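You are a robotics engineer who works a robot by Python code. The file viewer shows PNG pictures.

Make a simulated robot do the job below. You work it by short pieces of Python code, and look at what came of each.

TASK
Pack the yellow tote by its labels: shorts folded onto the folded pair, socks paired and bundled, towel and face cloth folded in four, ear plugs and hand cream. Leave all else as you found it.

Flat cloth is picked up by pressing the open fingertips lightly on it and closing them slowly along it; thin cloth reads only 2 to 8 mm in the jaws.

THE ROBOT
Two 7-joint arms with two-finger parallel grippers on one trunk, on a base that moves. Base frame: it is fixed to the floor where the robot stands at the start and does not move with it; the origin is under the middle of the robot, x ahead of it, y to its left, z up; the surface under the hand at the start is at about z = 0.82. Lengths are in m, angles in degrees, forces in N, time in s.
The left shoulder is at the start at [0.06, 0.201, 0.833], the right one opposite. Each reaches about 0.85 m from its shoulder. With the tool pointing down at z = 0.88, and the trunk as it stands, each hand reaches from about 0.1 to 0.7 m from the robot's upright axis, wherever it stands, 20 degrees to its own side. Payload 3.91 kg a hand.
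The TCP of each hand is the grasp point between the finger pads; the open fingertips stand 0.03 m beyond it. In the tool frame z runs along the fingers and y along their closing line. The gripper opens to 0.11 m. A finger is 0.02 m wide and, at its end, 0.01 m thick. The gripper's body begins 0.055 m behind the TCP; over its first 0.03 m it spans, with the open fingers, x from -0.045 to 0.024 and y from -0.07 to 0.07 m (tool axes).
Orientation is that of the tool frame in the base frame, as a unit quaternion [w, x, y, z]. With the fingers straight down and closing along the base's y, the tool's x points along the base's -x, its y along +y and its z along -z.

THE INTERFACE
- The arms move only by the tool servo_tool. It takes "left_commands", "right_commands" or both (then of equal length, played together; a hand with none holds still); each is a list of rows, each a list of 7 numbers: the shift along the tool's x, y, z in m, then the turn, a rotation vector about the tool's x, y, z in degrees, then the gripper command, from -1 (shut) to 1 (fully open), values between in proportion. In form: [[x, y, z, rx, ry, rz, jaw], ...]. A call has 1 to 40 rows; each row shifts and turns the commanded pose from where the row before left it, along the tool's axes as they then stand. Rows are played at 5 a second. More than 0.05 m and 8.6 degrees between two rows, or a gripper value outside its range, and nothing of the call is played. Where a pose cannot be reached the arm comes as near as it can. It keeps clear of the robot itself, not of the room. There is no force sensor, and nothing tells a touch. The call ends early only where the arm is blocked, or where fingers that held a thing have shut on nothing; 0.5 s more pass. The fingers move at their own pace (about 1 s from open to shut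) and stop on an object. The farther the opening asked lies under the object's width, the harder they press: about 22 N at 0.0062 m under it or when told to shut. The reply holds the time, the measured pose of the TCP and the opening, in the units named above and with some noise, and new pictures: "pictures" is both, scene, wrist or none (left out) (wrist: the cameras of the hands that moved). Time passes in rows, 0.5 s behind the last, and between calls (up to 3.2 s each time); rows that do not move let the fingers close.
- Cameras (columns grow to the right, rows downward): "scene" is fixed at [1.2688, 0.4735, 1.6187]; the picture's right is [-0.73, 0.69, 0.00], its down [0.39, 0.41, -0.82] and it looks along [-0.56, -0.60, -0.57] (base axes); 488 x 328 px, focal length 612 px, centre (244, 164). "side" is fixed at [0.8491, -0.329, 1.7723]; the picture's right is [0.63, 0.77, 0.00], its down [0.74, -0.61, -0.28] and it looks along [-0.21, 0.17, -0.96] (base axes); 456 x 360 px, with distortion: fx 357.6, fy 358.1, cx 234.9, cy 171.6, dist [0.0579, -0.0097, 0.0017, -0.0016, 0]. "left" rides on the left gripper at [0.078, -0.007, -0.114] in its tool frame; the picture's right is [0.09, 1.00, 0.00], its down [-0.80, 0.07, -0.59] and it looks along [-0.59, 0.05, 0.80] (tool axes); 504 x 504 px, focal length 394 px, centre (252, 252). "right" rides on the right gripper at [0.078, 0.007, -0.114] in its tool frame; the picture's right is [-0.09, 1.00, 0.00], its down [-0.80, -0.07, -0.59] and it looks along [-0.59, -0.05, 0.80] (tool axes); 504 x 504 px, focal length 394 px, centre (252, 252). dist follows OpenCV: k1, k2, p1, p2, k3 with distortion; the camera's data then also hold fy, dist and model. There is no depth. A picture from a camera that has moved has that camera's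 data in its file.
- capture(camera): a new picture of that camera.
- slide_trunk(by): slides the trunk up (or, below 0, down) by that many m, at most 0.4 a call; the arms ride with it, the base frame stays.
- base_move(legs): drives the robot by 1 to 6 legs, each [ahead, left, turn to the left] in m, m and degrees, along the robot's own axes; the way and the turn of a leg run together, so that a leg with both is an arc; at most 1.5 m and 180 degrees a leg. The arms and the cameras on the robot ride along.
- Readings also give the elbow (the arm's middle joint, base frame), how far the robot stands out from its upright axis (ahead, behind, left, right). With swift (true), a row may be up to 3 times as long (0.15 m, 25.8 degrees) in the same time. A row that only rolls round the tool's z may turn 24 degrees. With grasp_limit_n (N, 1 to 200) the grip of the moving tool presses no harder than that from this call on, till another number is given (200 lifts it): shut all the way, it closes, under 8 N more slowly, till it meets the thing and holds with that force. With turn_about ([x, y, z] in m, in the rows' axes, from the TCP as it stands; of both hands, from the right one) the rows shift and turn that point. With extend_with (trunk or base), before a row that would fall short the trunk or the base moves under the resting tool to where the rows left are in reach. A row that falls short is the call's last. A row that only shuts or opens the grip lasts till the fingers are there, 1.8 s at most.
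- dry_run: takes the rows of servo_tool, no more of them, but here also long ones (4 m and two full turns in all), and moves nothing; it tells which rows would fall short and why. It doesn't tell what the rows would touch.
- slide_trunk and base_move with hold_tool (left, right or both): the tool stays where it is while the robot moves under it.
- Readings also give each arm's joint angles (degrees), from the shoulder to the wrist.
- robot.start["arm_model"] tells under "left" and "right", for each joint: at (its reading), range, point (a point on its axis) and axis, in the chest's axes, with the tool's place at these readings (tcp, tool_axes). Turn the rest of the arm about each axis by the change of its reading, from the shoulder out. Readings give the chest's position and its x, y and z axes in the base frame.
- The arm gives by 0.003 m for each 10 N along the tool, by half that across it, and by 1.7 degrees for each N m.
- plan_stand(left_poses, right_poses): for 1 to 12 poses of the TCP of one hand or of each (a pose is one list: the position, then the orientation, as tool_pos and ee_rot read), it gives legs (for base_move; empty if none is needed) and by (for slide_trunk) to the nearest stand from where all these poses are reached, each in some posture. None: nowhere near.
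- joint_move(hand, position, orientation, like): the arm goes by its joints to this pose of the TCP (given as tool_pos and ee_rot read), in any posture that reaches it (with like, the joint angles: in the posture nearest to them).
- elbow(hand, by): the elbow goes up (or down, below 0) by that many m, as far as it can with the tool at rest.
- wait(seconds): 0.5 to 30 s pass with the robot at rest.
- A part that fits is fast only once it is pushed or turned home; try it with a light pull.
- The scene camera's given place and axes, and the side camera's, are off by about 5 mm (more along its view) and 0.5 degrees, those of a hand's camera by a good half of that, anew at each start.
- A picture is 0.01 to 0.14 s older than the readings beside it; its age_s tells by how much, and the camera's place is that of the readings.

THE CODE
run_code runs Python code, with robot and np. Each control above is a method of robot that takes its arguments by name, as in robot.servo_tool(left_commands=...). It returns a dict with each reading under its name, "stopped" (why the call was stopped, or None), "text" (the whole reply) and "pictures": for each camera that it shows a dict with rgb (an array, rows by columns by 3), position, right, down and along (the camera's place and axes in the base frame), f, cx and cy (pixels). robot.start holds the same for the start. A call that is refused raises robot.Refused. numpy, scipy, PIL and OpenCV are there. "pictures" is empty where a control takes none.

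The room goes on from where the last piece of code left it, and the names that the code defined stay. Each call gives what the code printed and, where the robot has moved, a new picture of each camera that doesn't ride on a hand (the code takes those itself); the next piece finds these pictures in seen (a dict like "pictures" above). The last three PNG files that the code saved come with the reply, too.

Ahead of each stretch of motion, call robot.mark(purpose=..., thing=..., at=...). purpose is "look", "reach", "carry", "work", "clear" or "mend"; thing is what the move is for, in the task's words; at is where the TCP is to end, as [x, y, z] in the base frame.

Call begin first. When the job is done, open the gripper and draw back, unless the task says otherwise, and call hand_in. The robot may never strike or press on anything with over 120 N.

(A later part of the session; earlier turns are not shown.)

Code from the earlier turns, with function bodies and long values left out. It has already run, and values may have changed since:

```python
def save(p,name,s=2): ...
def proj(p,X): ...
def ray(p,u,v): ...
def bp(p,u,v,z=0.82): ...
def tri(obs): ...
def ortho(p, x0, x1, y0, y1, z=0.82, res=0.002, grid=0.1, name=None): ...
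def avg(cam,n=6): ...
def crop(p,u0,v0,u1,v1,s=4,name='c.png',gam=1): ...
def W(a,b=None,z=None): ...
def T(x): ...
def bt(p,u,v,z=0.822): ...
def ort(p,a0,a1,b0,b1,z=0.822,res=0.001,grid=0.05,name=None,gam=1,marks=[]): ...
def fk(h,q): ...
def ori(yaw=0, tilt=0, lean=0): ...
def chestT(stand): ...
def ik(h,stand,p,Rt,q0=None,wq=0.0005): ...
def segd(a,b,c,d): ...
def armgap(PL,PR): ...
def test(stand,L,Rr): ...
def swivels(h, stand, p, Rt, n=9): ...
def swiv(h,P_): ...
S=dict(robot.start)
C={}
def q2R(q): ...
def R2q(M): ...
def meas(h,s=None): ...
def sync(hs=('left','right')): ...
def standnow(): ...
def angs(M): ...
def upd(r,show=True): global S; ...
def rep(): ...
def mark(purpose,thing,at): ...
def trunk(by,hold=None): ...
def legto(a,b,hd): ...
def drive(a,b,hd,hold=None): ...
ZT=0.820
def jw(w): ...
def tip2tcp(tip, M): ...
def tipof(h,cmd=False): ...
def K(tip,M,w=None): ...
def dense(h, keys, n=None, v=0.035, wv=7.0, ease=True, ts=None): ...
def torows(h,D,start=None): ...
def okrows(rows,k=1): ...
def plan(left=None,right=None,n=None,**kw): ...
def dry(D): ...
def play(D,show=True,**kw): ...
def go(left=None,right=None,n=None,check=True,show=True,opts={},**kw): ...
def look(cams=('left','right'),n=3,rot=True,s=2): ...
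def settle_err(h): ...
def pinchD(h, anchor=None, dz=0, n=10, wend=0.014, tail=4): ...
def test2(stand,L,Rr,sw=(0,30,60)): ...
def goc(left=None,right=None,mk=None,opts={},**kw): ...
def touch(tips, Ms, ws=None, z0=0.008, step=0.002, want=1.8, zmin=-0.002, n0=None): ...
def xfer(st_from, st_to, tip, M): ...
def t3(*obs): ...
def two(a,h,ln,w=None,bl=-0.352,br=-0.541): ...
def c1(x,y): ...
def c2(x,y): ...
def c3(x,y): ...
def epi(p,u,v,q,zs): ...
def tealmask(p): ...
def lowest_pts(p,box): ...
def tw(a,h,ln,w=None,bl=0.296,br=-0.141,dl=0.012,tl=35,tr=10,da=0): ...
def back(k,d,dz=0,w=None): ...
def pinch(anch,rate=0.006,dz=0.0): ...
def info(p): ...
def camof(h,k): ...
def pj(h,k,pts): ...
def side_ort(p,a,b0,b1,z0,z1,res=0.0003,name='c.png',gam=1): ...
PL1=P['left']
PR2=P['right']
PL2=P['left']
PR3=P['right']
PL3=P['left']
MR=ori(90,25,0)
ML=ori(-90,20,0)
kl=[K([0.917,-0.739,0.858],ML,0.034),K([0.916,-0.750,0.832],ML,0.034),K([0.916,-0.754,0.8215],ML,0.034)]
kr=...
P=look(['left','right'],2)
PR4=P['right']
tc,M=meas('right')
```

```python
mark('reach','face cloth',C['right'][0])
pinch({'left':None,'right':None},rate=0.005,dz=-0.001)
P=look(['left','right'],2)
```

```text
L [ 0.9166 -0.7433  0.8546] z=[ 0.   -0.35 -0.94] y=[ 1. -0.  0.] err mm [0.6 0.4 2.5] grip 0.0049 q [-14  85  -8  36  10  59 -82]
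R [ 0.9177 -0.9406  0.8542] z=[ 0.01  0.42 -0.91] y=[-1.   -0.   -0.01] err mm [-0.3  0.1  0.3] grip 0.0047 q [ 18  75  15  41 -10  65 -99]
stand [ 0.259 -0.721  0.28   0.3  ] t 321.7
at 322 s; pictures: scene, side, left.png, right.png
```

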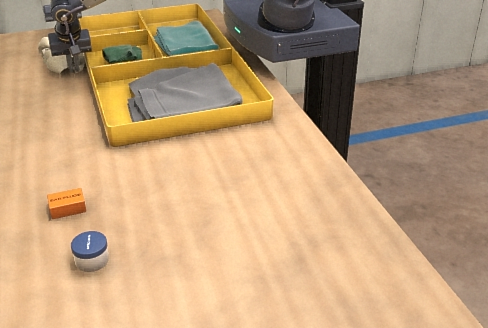

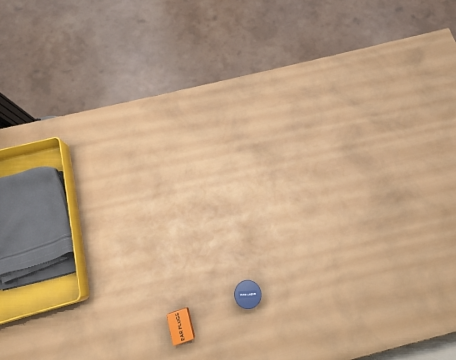

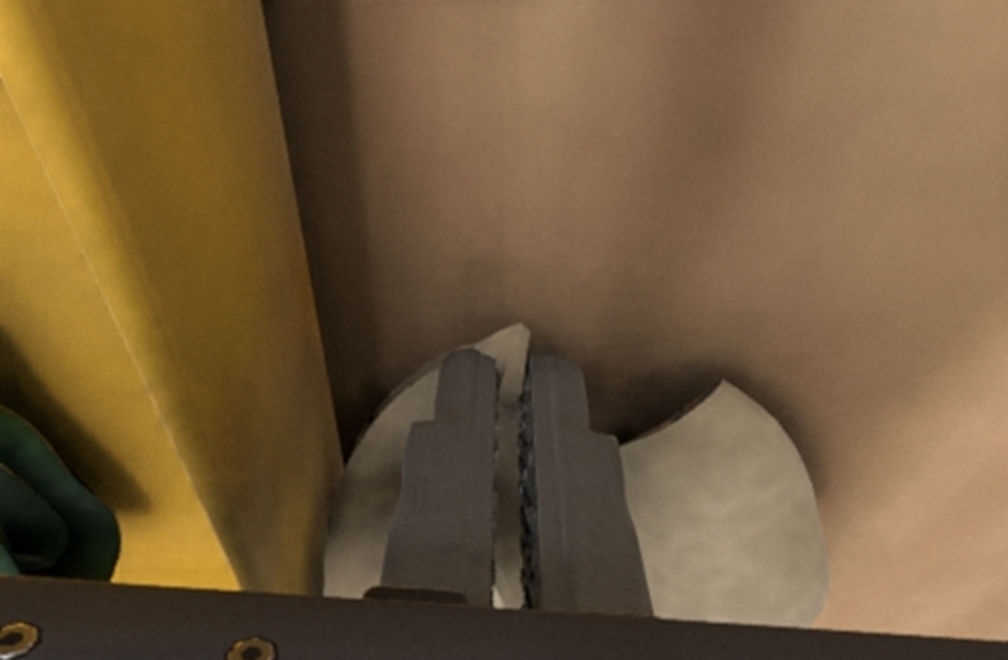

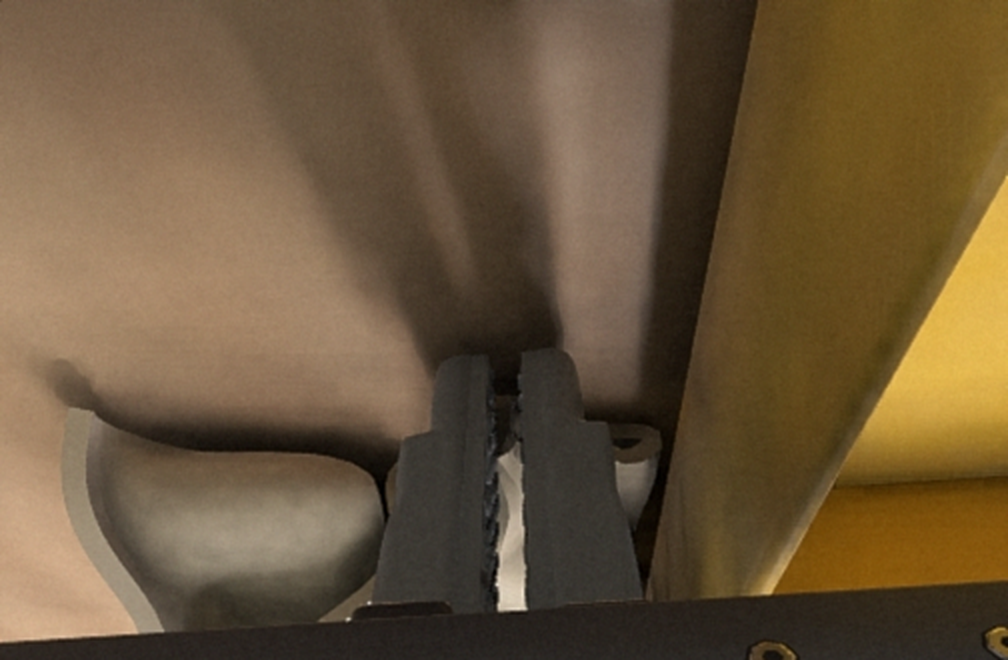

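```python
def fc(a,z,lean,bc,sep,tl=0,tr=0,w=None,da=0,dz=0):
    return K([a+da,bc+sep/2,z+dz],ori(-90,tl,lean),w),K([a-da,bc-sep/2,z-dz],ori(90,tr,-lean),w)
def run2(keys,**kw): return goc([k[0] for k in keys],[k[1] for k in keys],**kw)
keys=[fc(0.919,0.875,0,-0.841,0.178,19,23),fc(0.918,0.97,7,-0.835,0.205,13,15),fc(0.905,1.10,15,-0.81,0.228,6,7),fc(0.865,1.215,18,-0.735,0.238,2,2)]
test2(standnow(),keys[-1][0][:2],keys[-1][1][:2]); test2(standnow(),keys[1][0][:2],keys[1][1][:2])
r=run2(keys,mk=('work','face cloth'),n=19)
P=look(['left','right','scene'],2)
```

```text
ext [0.572, 0.567] gap [(0, 0.13), (30, 0.13), (60, 0.13)] [-23.  36.  -3.  57. -21.  77. -70.] [-21.  34.  -4.  59. -20.  76. -73.]
  ext [0.599, 0.58] gap [(0, 0.11), (30, 0.11), (60, 0.11)] [-17.  67.   1.  46. -11.  63. -71.] [  5.  56.  -0.  54.  -5.  64. -95.]
DRY 19 rows: every row is in reach
L [ 0.8553 -0.6133  1.2434] z=[ 0.31 -0.03 -0.95] y=[ 0.95 -0.    0.31] err mm [-0.4  1.7 -0.4] grip 0.0044 q [-35  37 -26  59  -7  74 -77]
R [ 0.8548 -0.855   1.2444] z=[ 0.31  0.04 -0.95] y=[-0.95 -0.   -0.31] err mm [-0.9  0.1  0.6] grip 0.0047 q [-15  33   7  60 -27  77 -69]
stand [ 0.259 -0.721  0.28   0.3  ] t 326.0
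at 327 s; pictures: scene, side, left.png, right.png, scene.png
```

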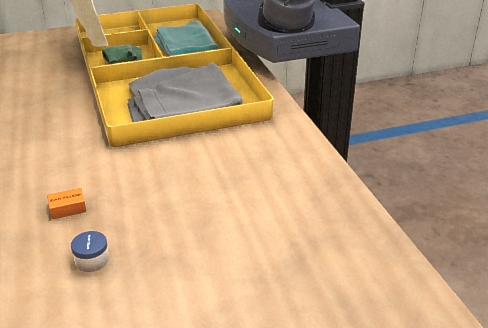

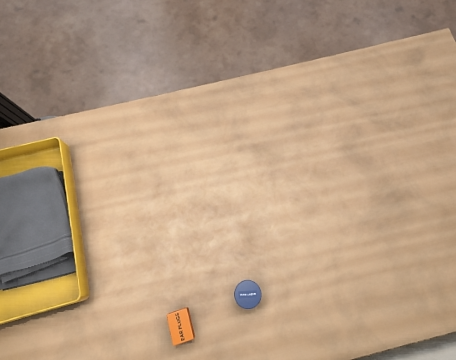

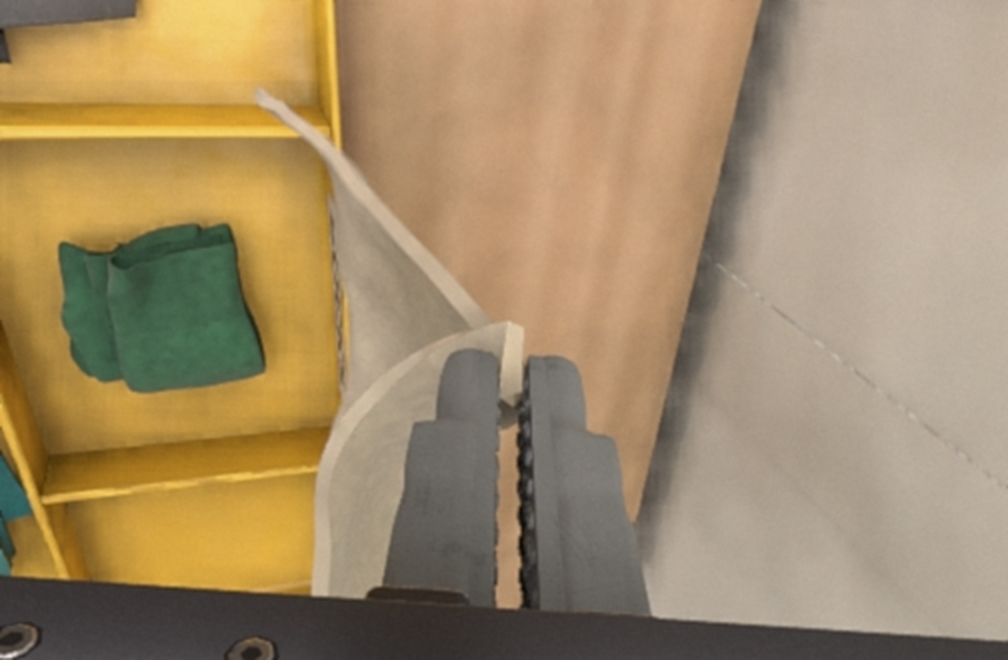

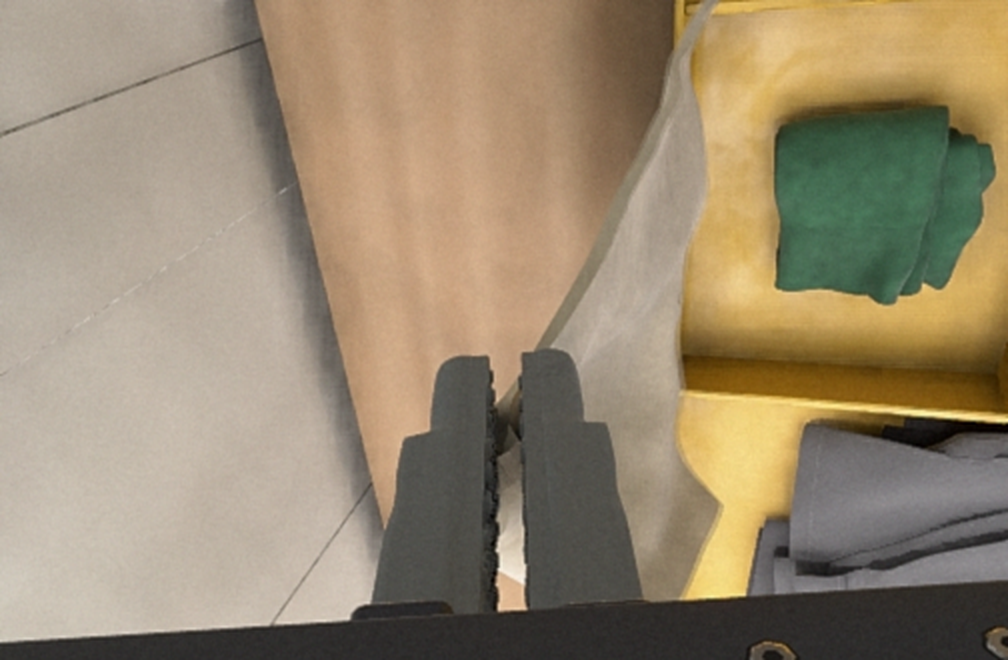

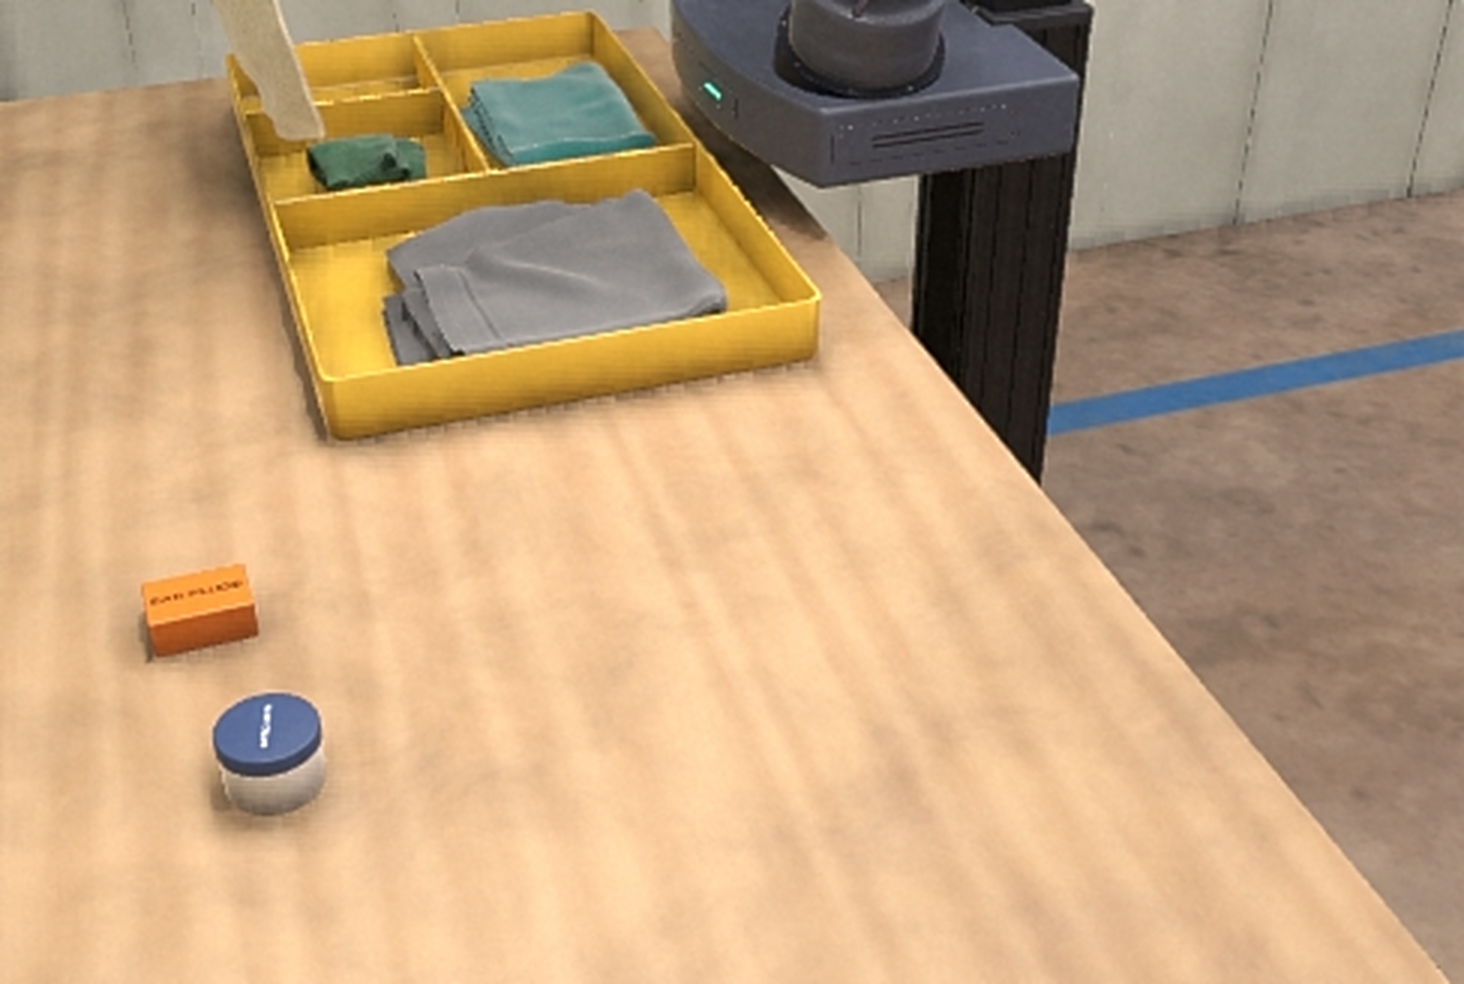

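```python
print(t3((P['left'],130,47),(P['scene'],107,46)))
mark('carry','face cloth',[0.756,-0.20,1.244])
drive(0.16,-0.07,0)
P=look(['left','right','scene','side'],1)
for c,s in(('scene',3),('side',3)): save(P[c]['rgb'],c+'.png',s)
both=np.concatenate([P['left']['rgb'][:330],P['right']['rgb'][:330]],1); save(np.ascontiguousarray(both),'both.png',1.5)
```

```text
[ 0.8279 -0.6147  0.9417] [[-10.6, -1.8], [-3.4, 0.0]]
[ 0.8279 -0.6147  0.9417]
leg [-0.098  0.651 -0.28 ]
L [0.76   0.0339 1.2439] z=[ 0.31 -0.04 -0.95] y=[ 0.95 -0.01  0.31] err mm [0. 0. 0.] grip 0.0044 q [-35  36 -26  59  -7  74 -77]
R [ 0.757  -0.2072  1.2444] z=[ 0.31  0.03 -0.95] y=[-0.95  0.01 -0.31] err mm [0. 0. 0.] grip 0.0047 q [-15  32   7  61 -27  77 -69]
stand [ 0.166 -0.068 -0.42   0.3  ] t 330.8
at 331 s; pictures: scene, side, scene.png, side.png, both.png
```

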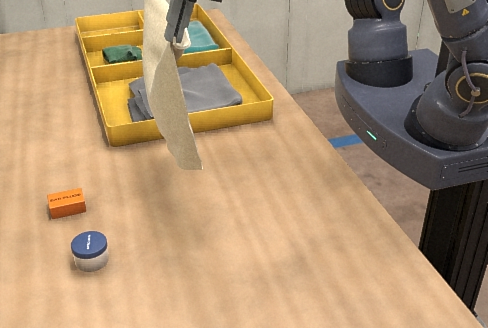

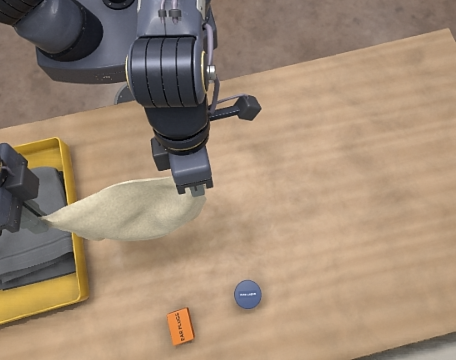

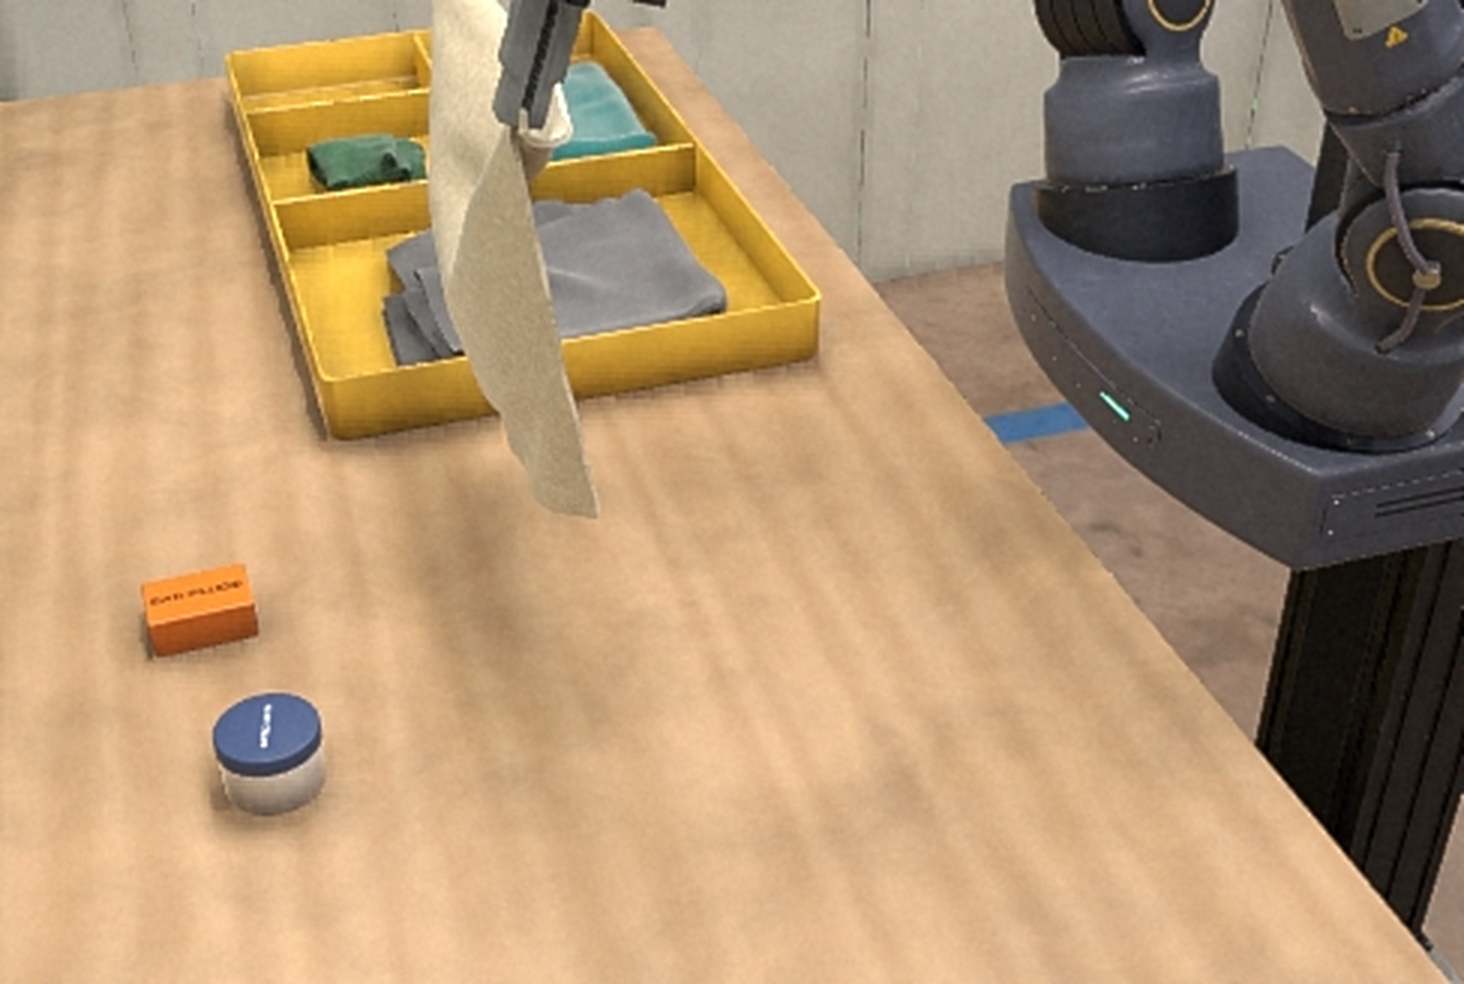

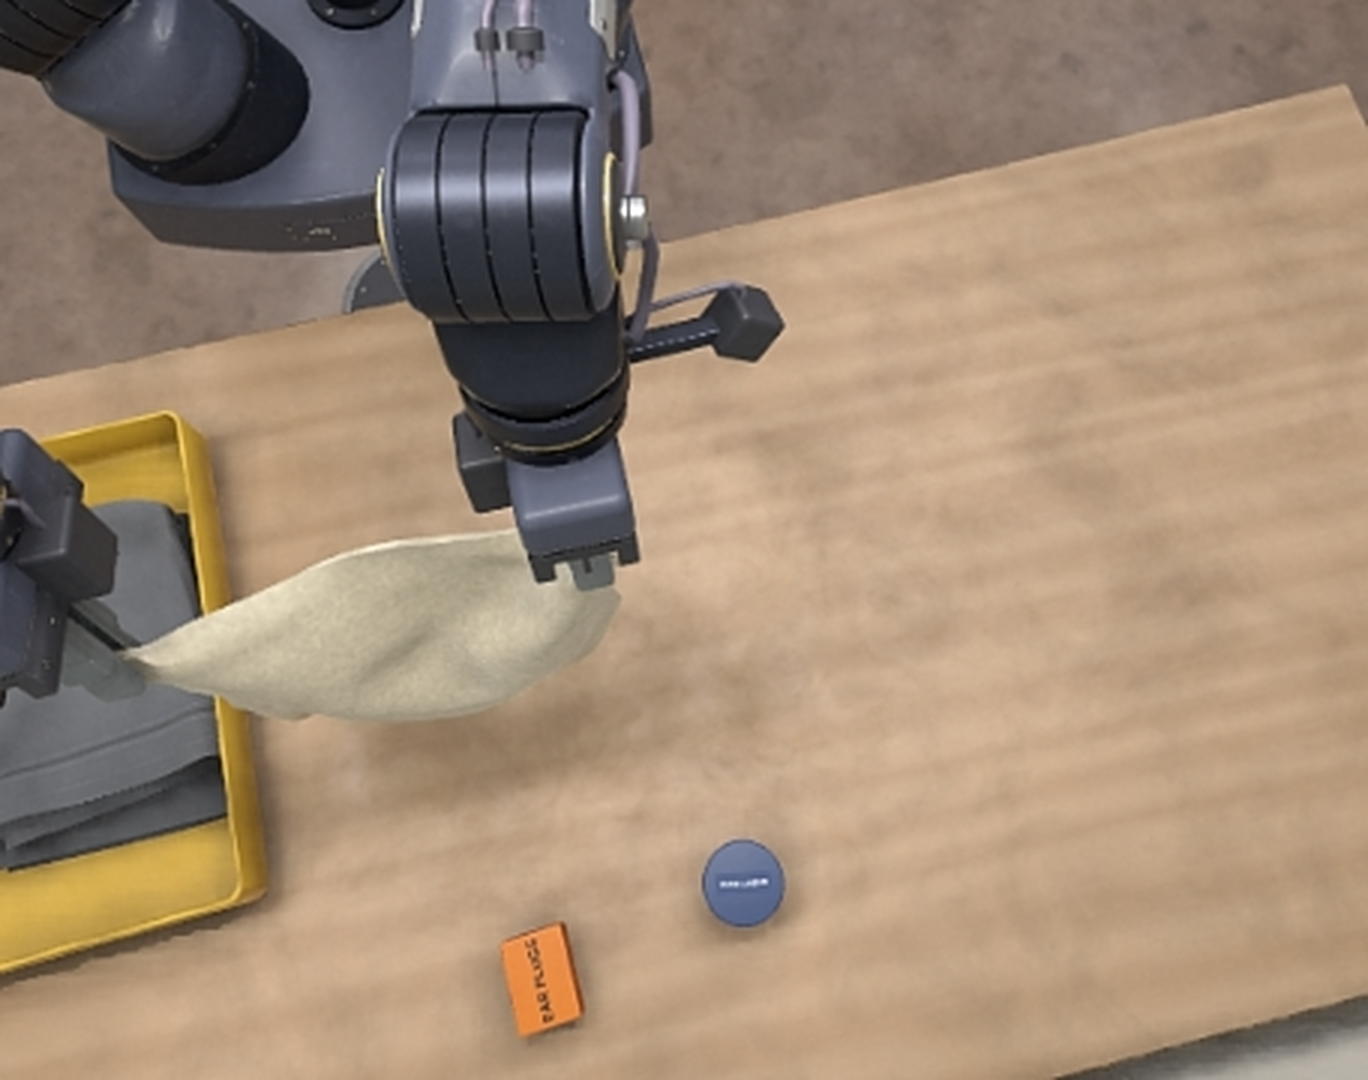

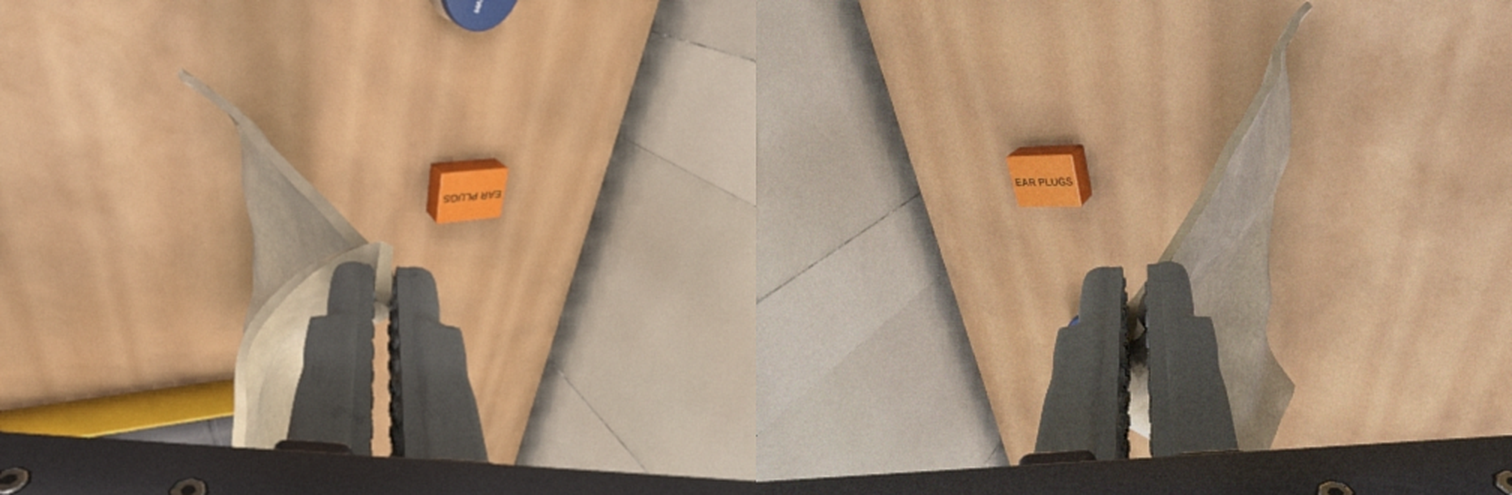

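```python
P=look(['left','right','scene','side'],1)
crop(P['scene'],135,0,215,180,5,'c1.png'); crop(P['side'],20,160,220,260,6,'c2.png')
both=np.concatenate([P['left']['rgb'][:330],P['right']['rgb'][:330]],1); save(np.ascontiguousarray(both),'both.png',1.5)
print(tipof('left'),tipof('right'))
```

```text
[0.7692 0.0328 1.2151] [ 0.7663 -0.2063  1.2156]
at 333 s; pictures: c1.png, c2.png, both.png
```

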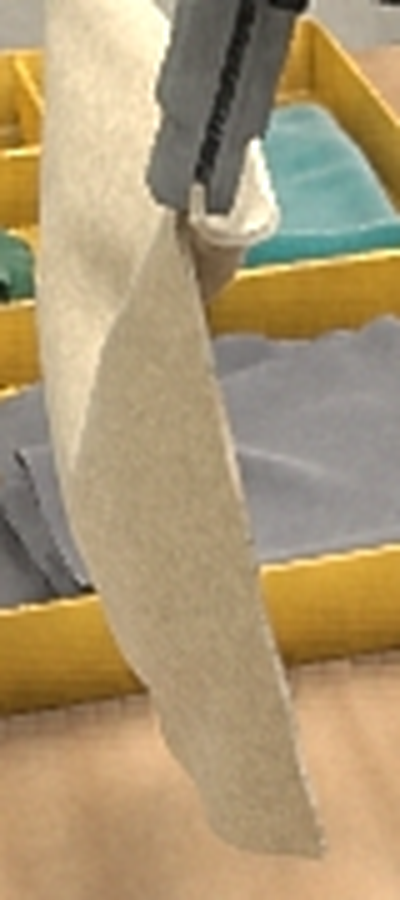

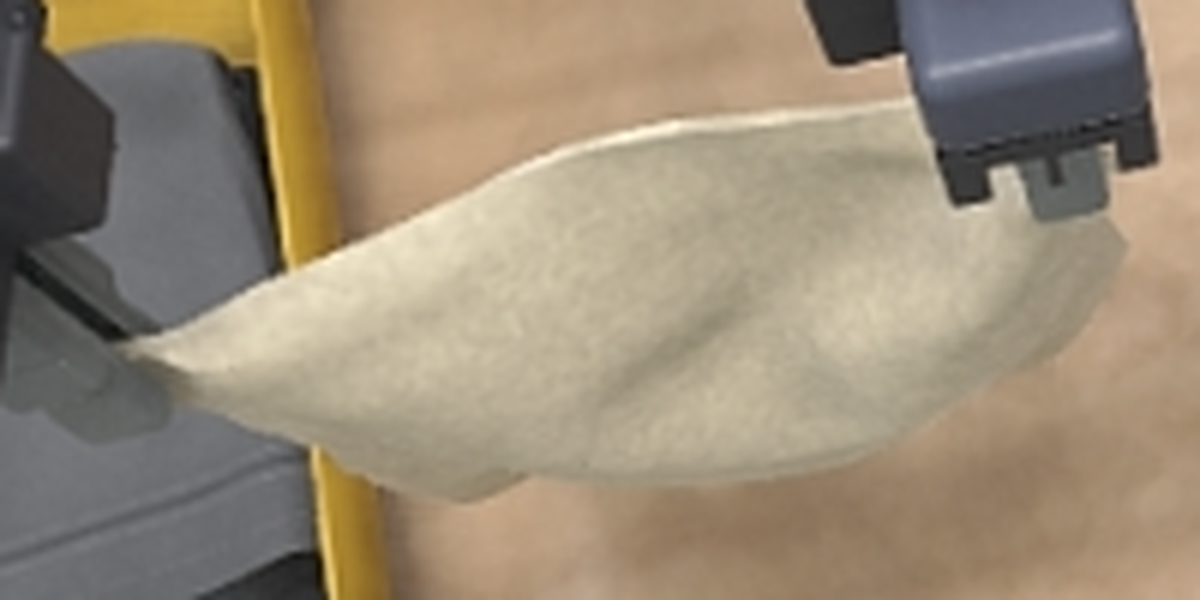

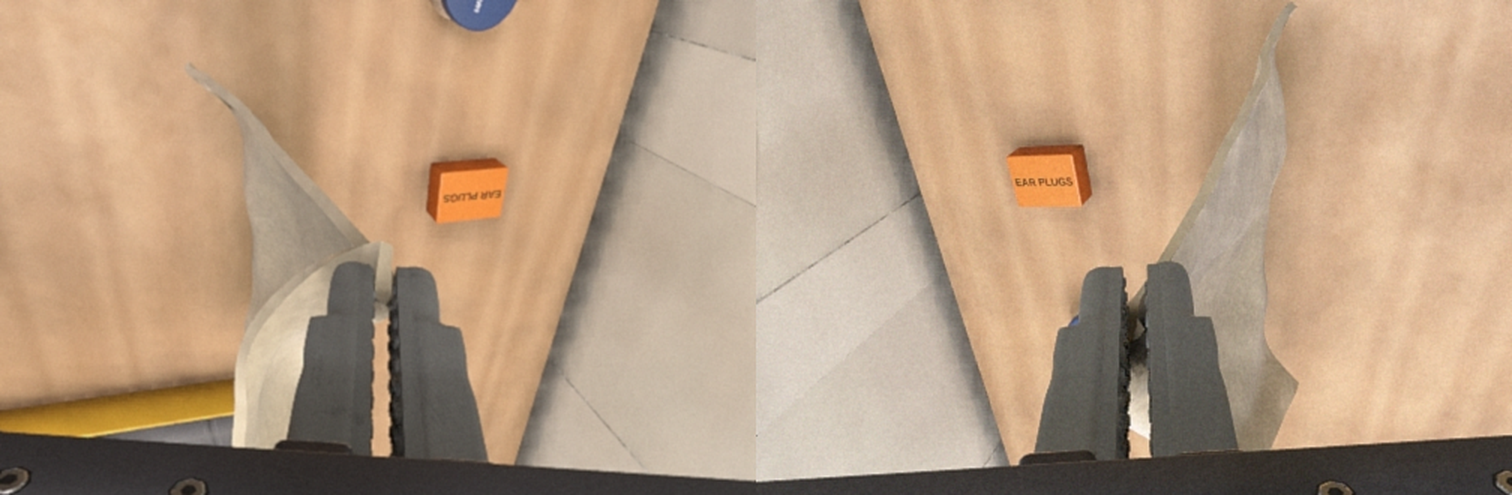

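```python
bl=t3((P['left'],126,43),(P['scene'],135+322/5,856/5),(P['side'],20+1128/6,160+245/6))
bl=t3((P['left'],126,43),(P['side'],20+1128/6,160+245/6))
br=t3((P['right'],(1293-756)/1.5,3),(P['side'],20+462/6,160+502/6))
print(np.linalg.norm(bl-br))
# top edge by side camera at z about 1.215
pts=[bt(P['side'],20+u/6,160+v/6,1.22) for u,v in[(135,345),(290,270),(420,210),(560,148),(680,122),(910,100)]]
print(np.round(pts,3))
for u,v in[(385,243),(300,268),(250,325),(236,380),(234,440)]: print(bt(P['left'],u/1.5,v/1.5,1.213))
```

```text
[0.7346 0.0393 0.9492] [[-4.9, -4.8], [-0.9, -0.8], [-0.7, 1.2]]
[0.7375 0.0416 0.9759] [[0.4, -0.8], [-0.3, -0.1]]
[ 0.7593 -0.2347  0.9081] [[0.7, 0.4], [-0.1, 0.3]]
0.28526819916399665
[[ 0.753 -0.201  1.22 ]
 [ 0.743 -0.162  1.22 ]
 [ 0.736 -0.128  1.22 ]
 [ 0.728 -0.09   1.22 ]
 [ 0.729 -0.059  1.22 ]
 [ 0.738  0.001  1.22 ]]
[0.7708 0.0476 1.213 ]
[0.7482 0.0423 1.213 ]
[0.7347 0.0265 1.213 ]
[0.7298 0.0085 1.213 ]
[ 0.7275 -0.0148  1.213 ]
at 333 s; pictures: none, as the robot has not moved
```

```python
def fc2(a,h,sep,yl,tl,ll,tr,lr,bc=-0.054,w=None,dl=-0.012,dal=0):
    return K([a+dal,bc+sep/2,ZT+h+dl],ori(yl,tl,ll),w),K([a,bc-sep/2,ZT+h],ori(90,tr,-lr),w)
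k1=[fc2(0.70,0.345,0.258,-76,2,12,0,12,bc=-0.068,dl=-0.006),fc2(0.625,0.305,0.271,-62,2,5,-2,5)]
r=run2(k1,mk=('work','face cloth'),n=13)
def look4(n=1):
    global P
    P=look(['left','right','scene','side'],n)
    both=np.concatenate([P['left']['rgb'][:330],P['right']['rgb'][:330]],1); save(np.ascontiguousarray(both),'both.png',1.5)
look4()
```

```text
DRY 13 rows: every row is in reach
L [0.6222 0.0808 1.1432] z=[ 0.09  0.01 -1.  ] y=[0.88 0.47 0.09] err mm [ 0.  -0.4 -0. ] grip 0.0044 q [-44  22 -34  96 -10  64 -46]
R [ 0.6218 -0.1883  1.1554] z=[ 0.09 -0.04 -1.  ] y=[-1.   -0.   -0.09] err mm [-0.6  0.2  0.2] grip 0.0047 q [-18  22   7  92 -26  72 -57]
stand [ 0.166 -0.068 -0.42   0.3  ] t 335.5
at 336 s; pictures: scene, side, scene.png, side.png, both.png
```

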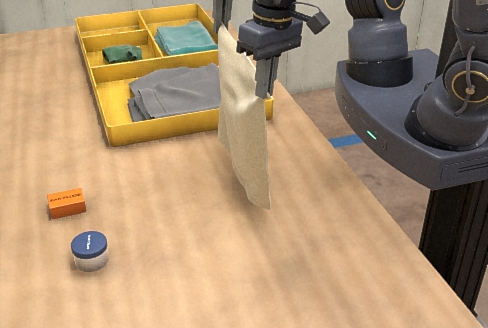

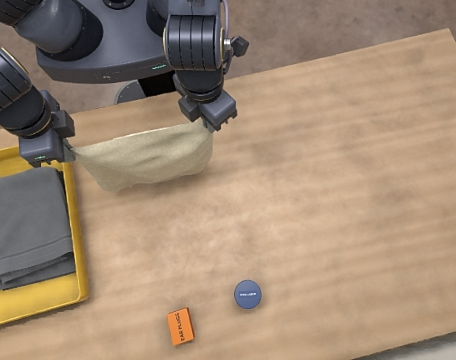

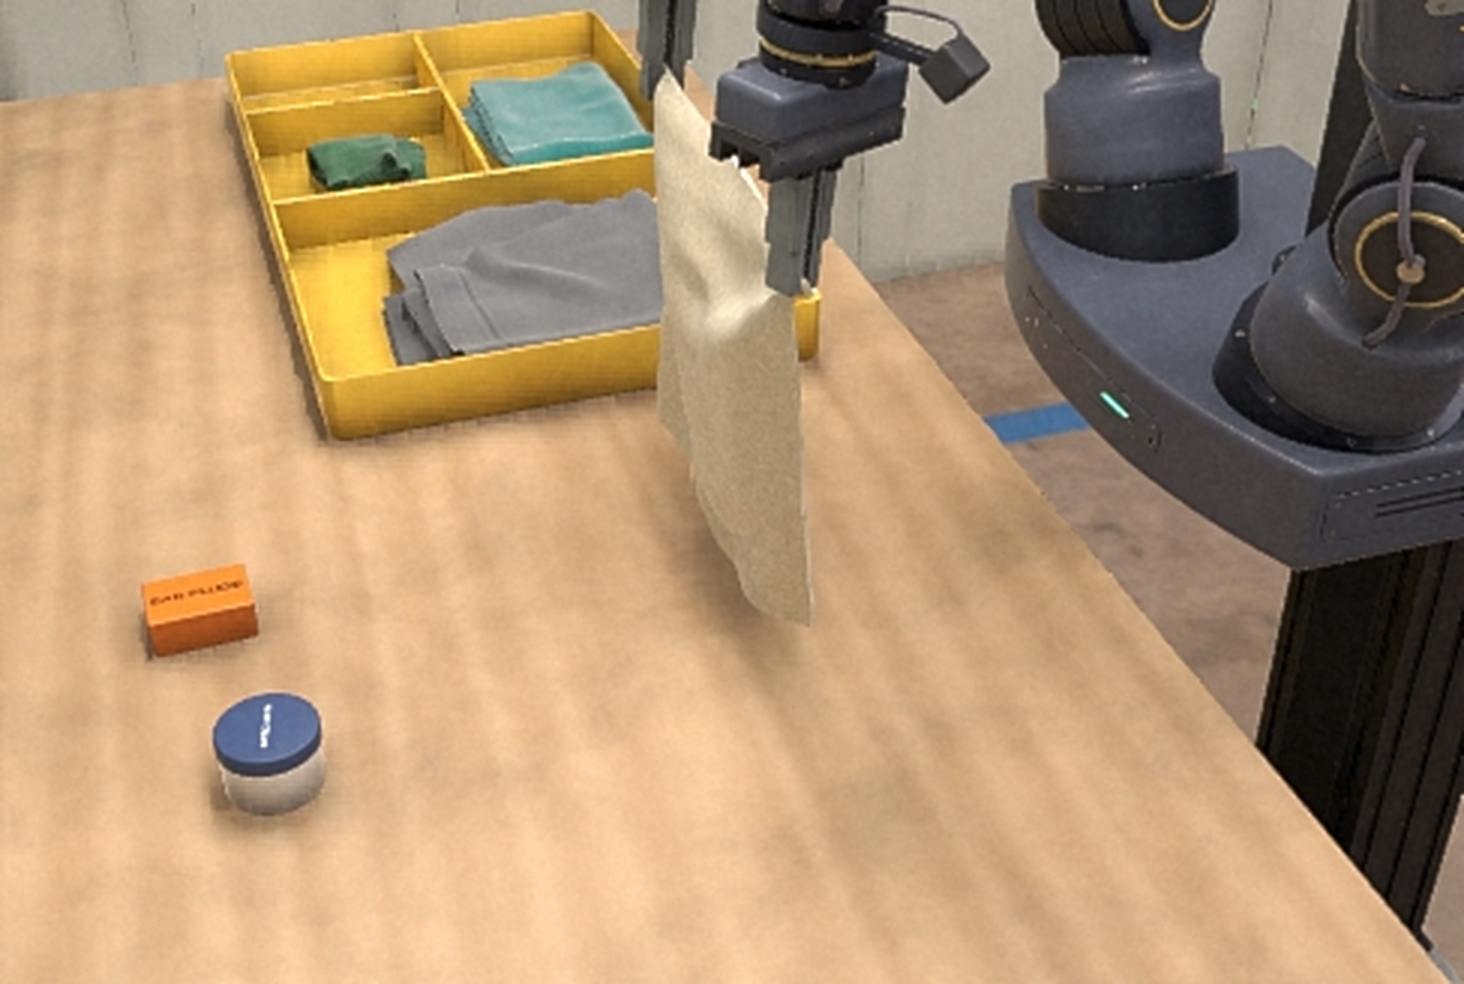

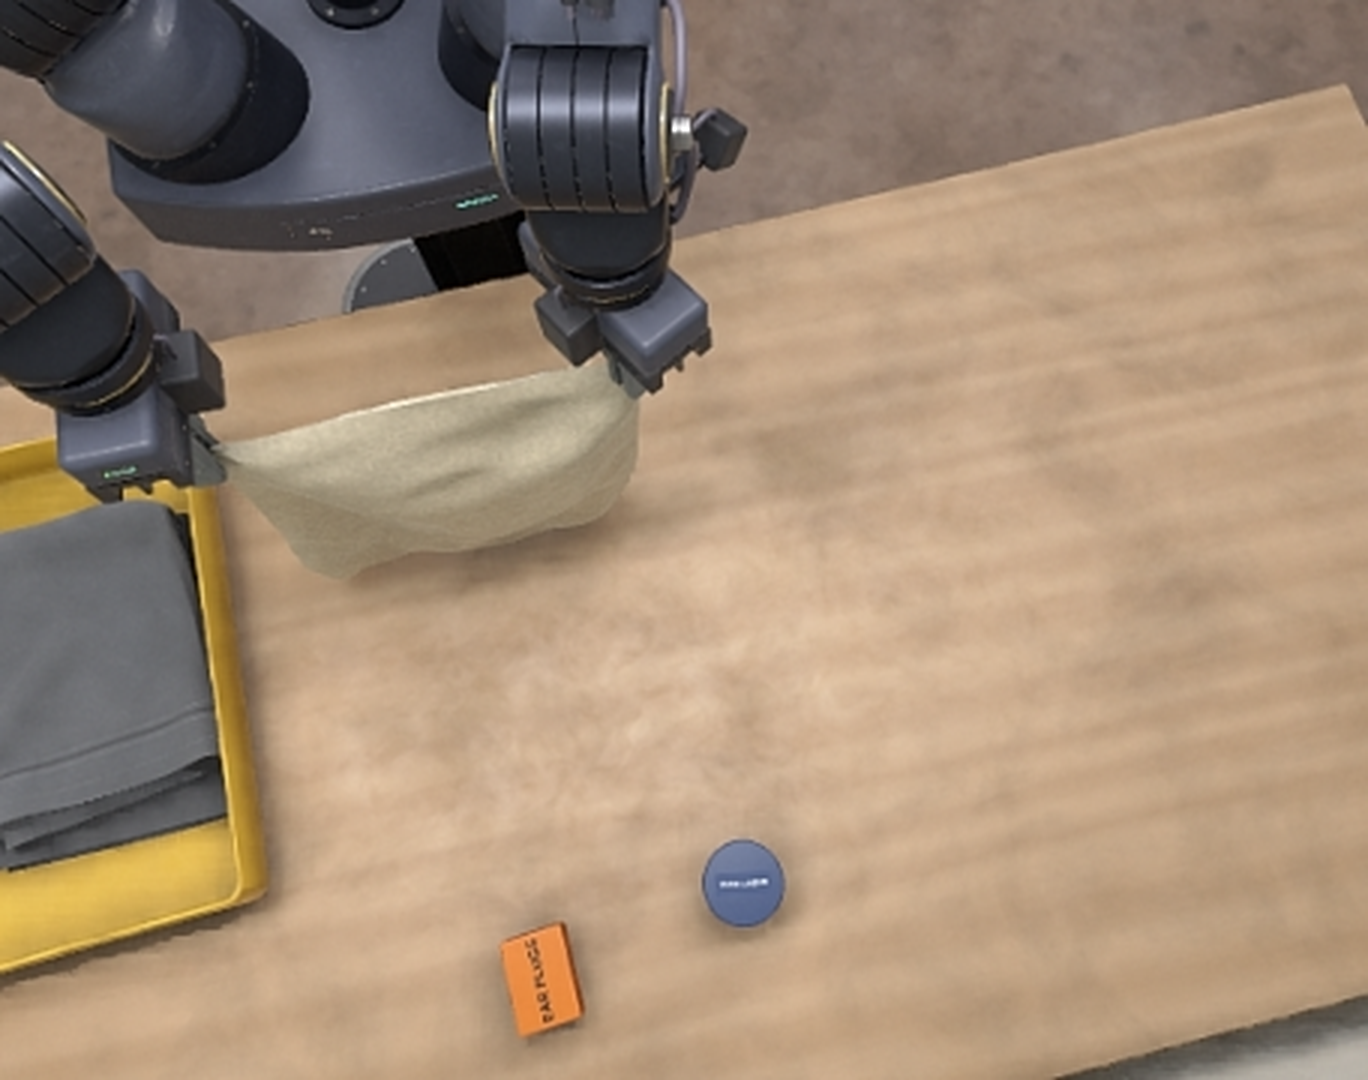

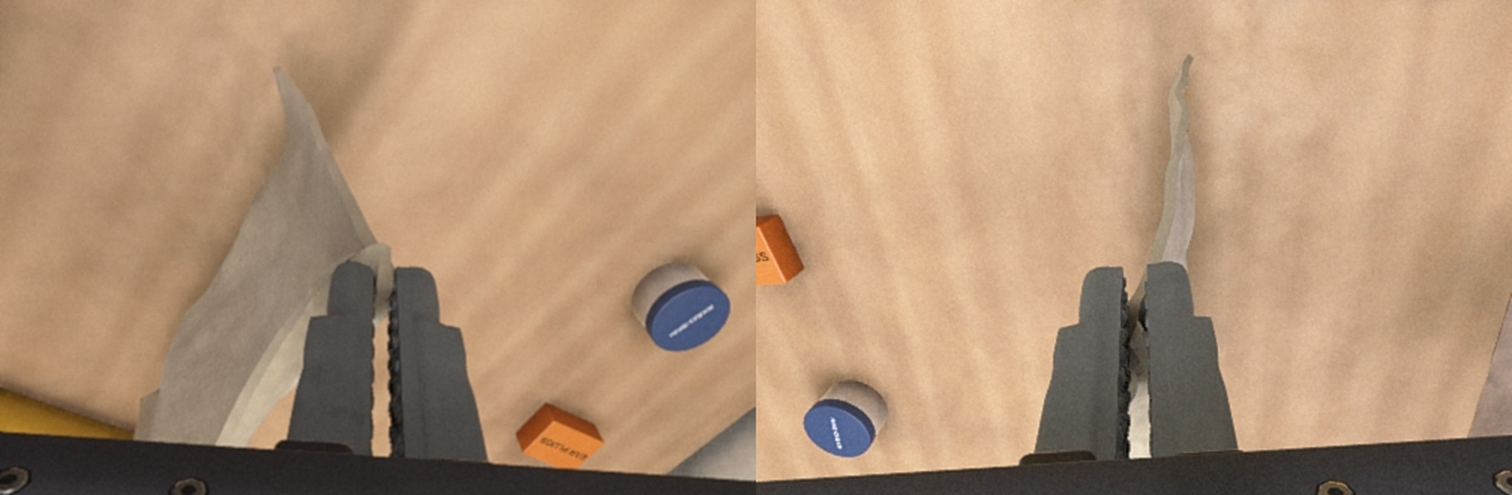

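```python
k2=[fc2(0.645,0.280,0.272,-60,2,0,-2,0),fc2(0.69,0.25,0.272,-57,2,-2,-2,-2),fc2(0.75,0.20,0.272,-53,3,-3,-2,-3),fc2(0.805,0.148,0.272,-50,4,0,-2,0)]
test2(standnow(),k2[-1][0][:2],k2[-1][1][:2])
r=run2(k2,mk=('work','face cloth'),n=15)
look4(2)
ort(P['side'],0.52,0.92,-0.32,0.2,z=ZT+0.003,res=0.0005,name='top.png')
```

```text
ext [0.572, 0.592] gap [(0, 0.153), (30, 0.153), (60, 0.153)] [ -5.  59.  -0.  57. -19.  65. -37.] [-11.  63.   0.  49. -23.  74. -72.]
DRY 15 rows: every row is in reach
L [0.8036 0.0837 0.9864] z=[ 0.05 -0.06 -1.  ] y=[0.77 0.64 0.  ] err mm [-0.1  0.1 -0.2] grip 0.0042 q [-18  60 -28  58   8  63 -50]
R [ 0.8054 -0.1887  0.9987] z=[ 0.   -0.03 -1.  ] y=[-1. -0. -0.] err mm [0.4 0.3 0.4] grip 0.0047 q [ -9  62   4  50 -26  74 -70]
stand [ 0.166 -0.068 -0.42   0.299] t 342.8
at 343 s; pictures: scene, side, side.png, both.png, top.png
```

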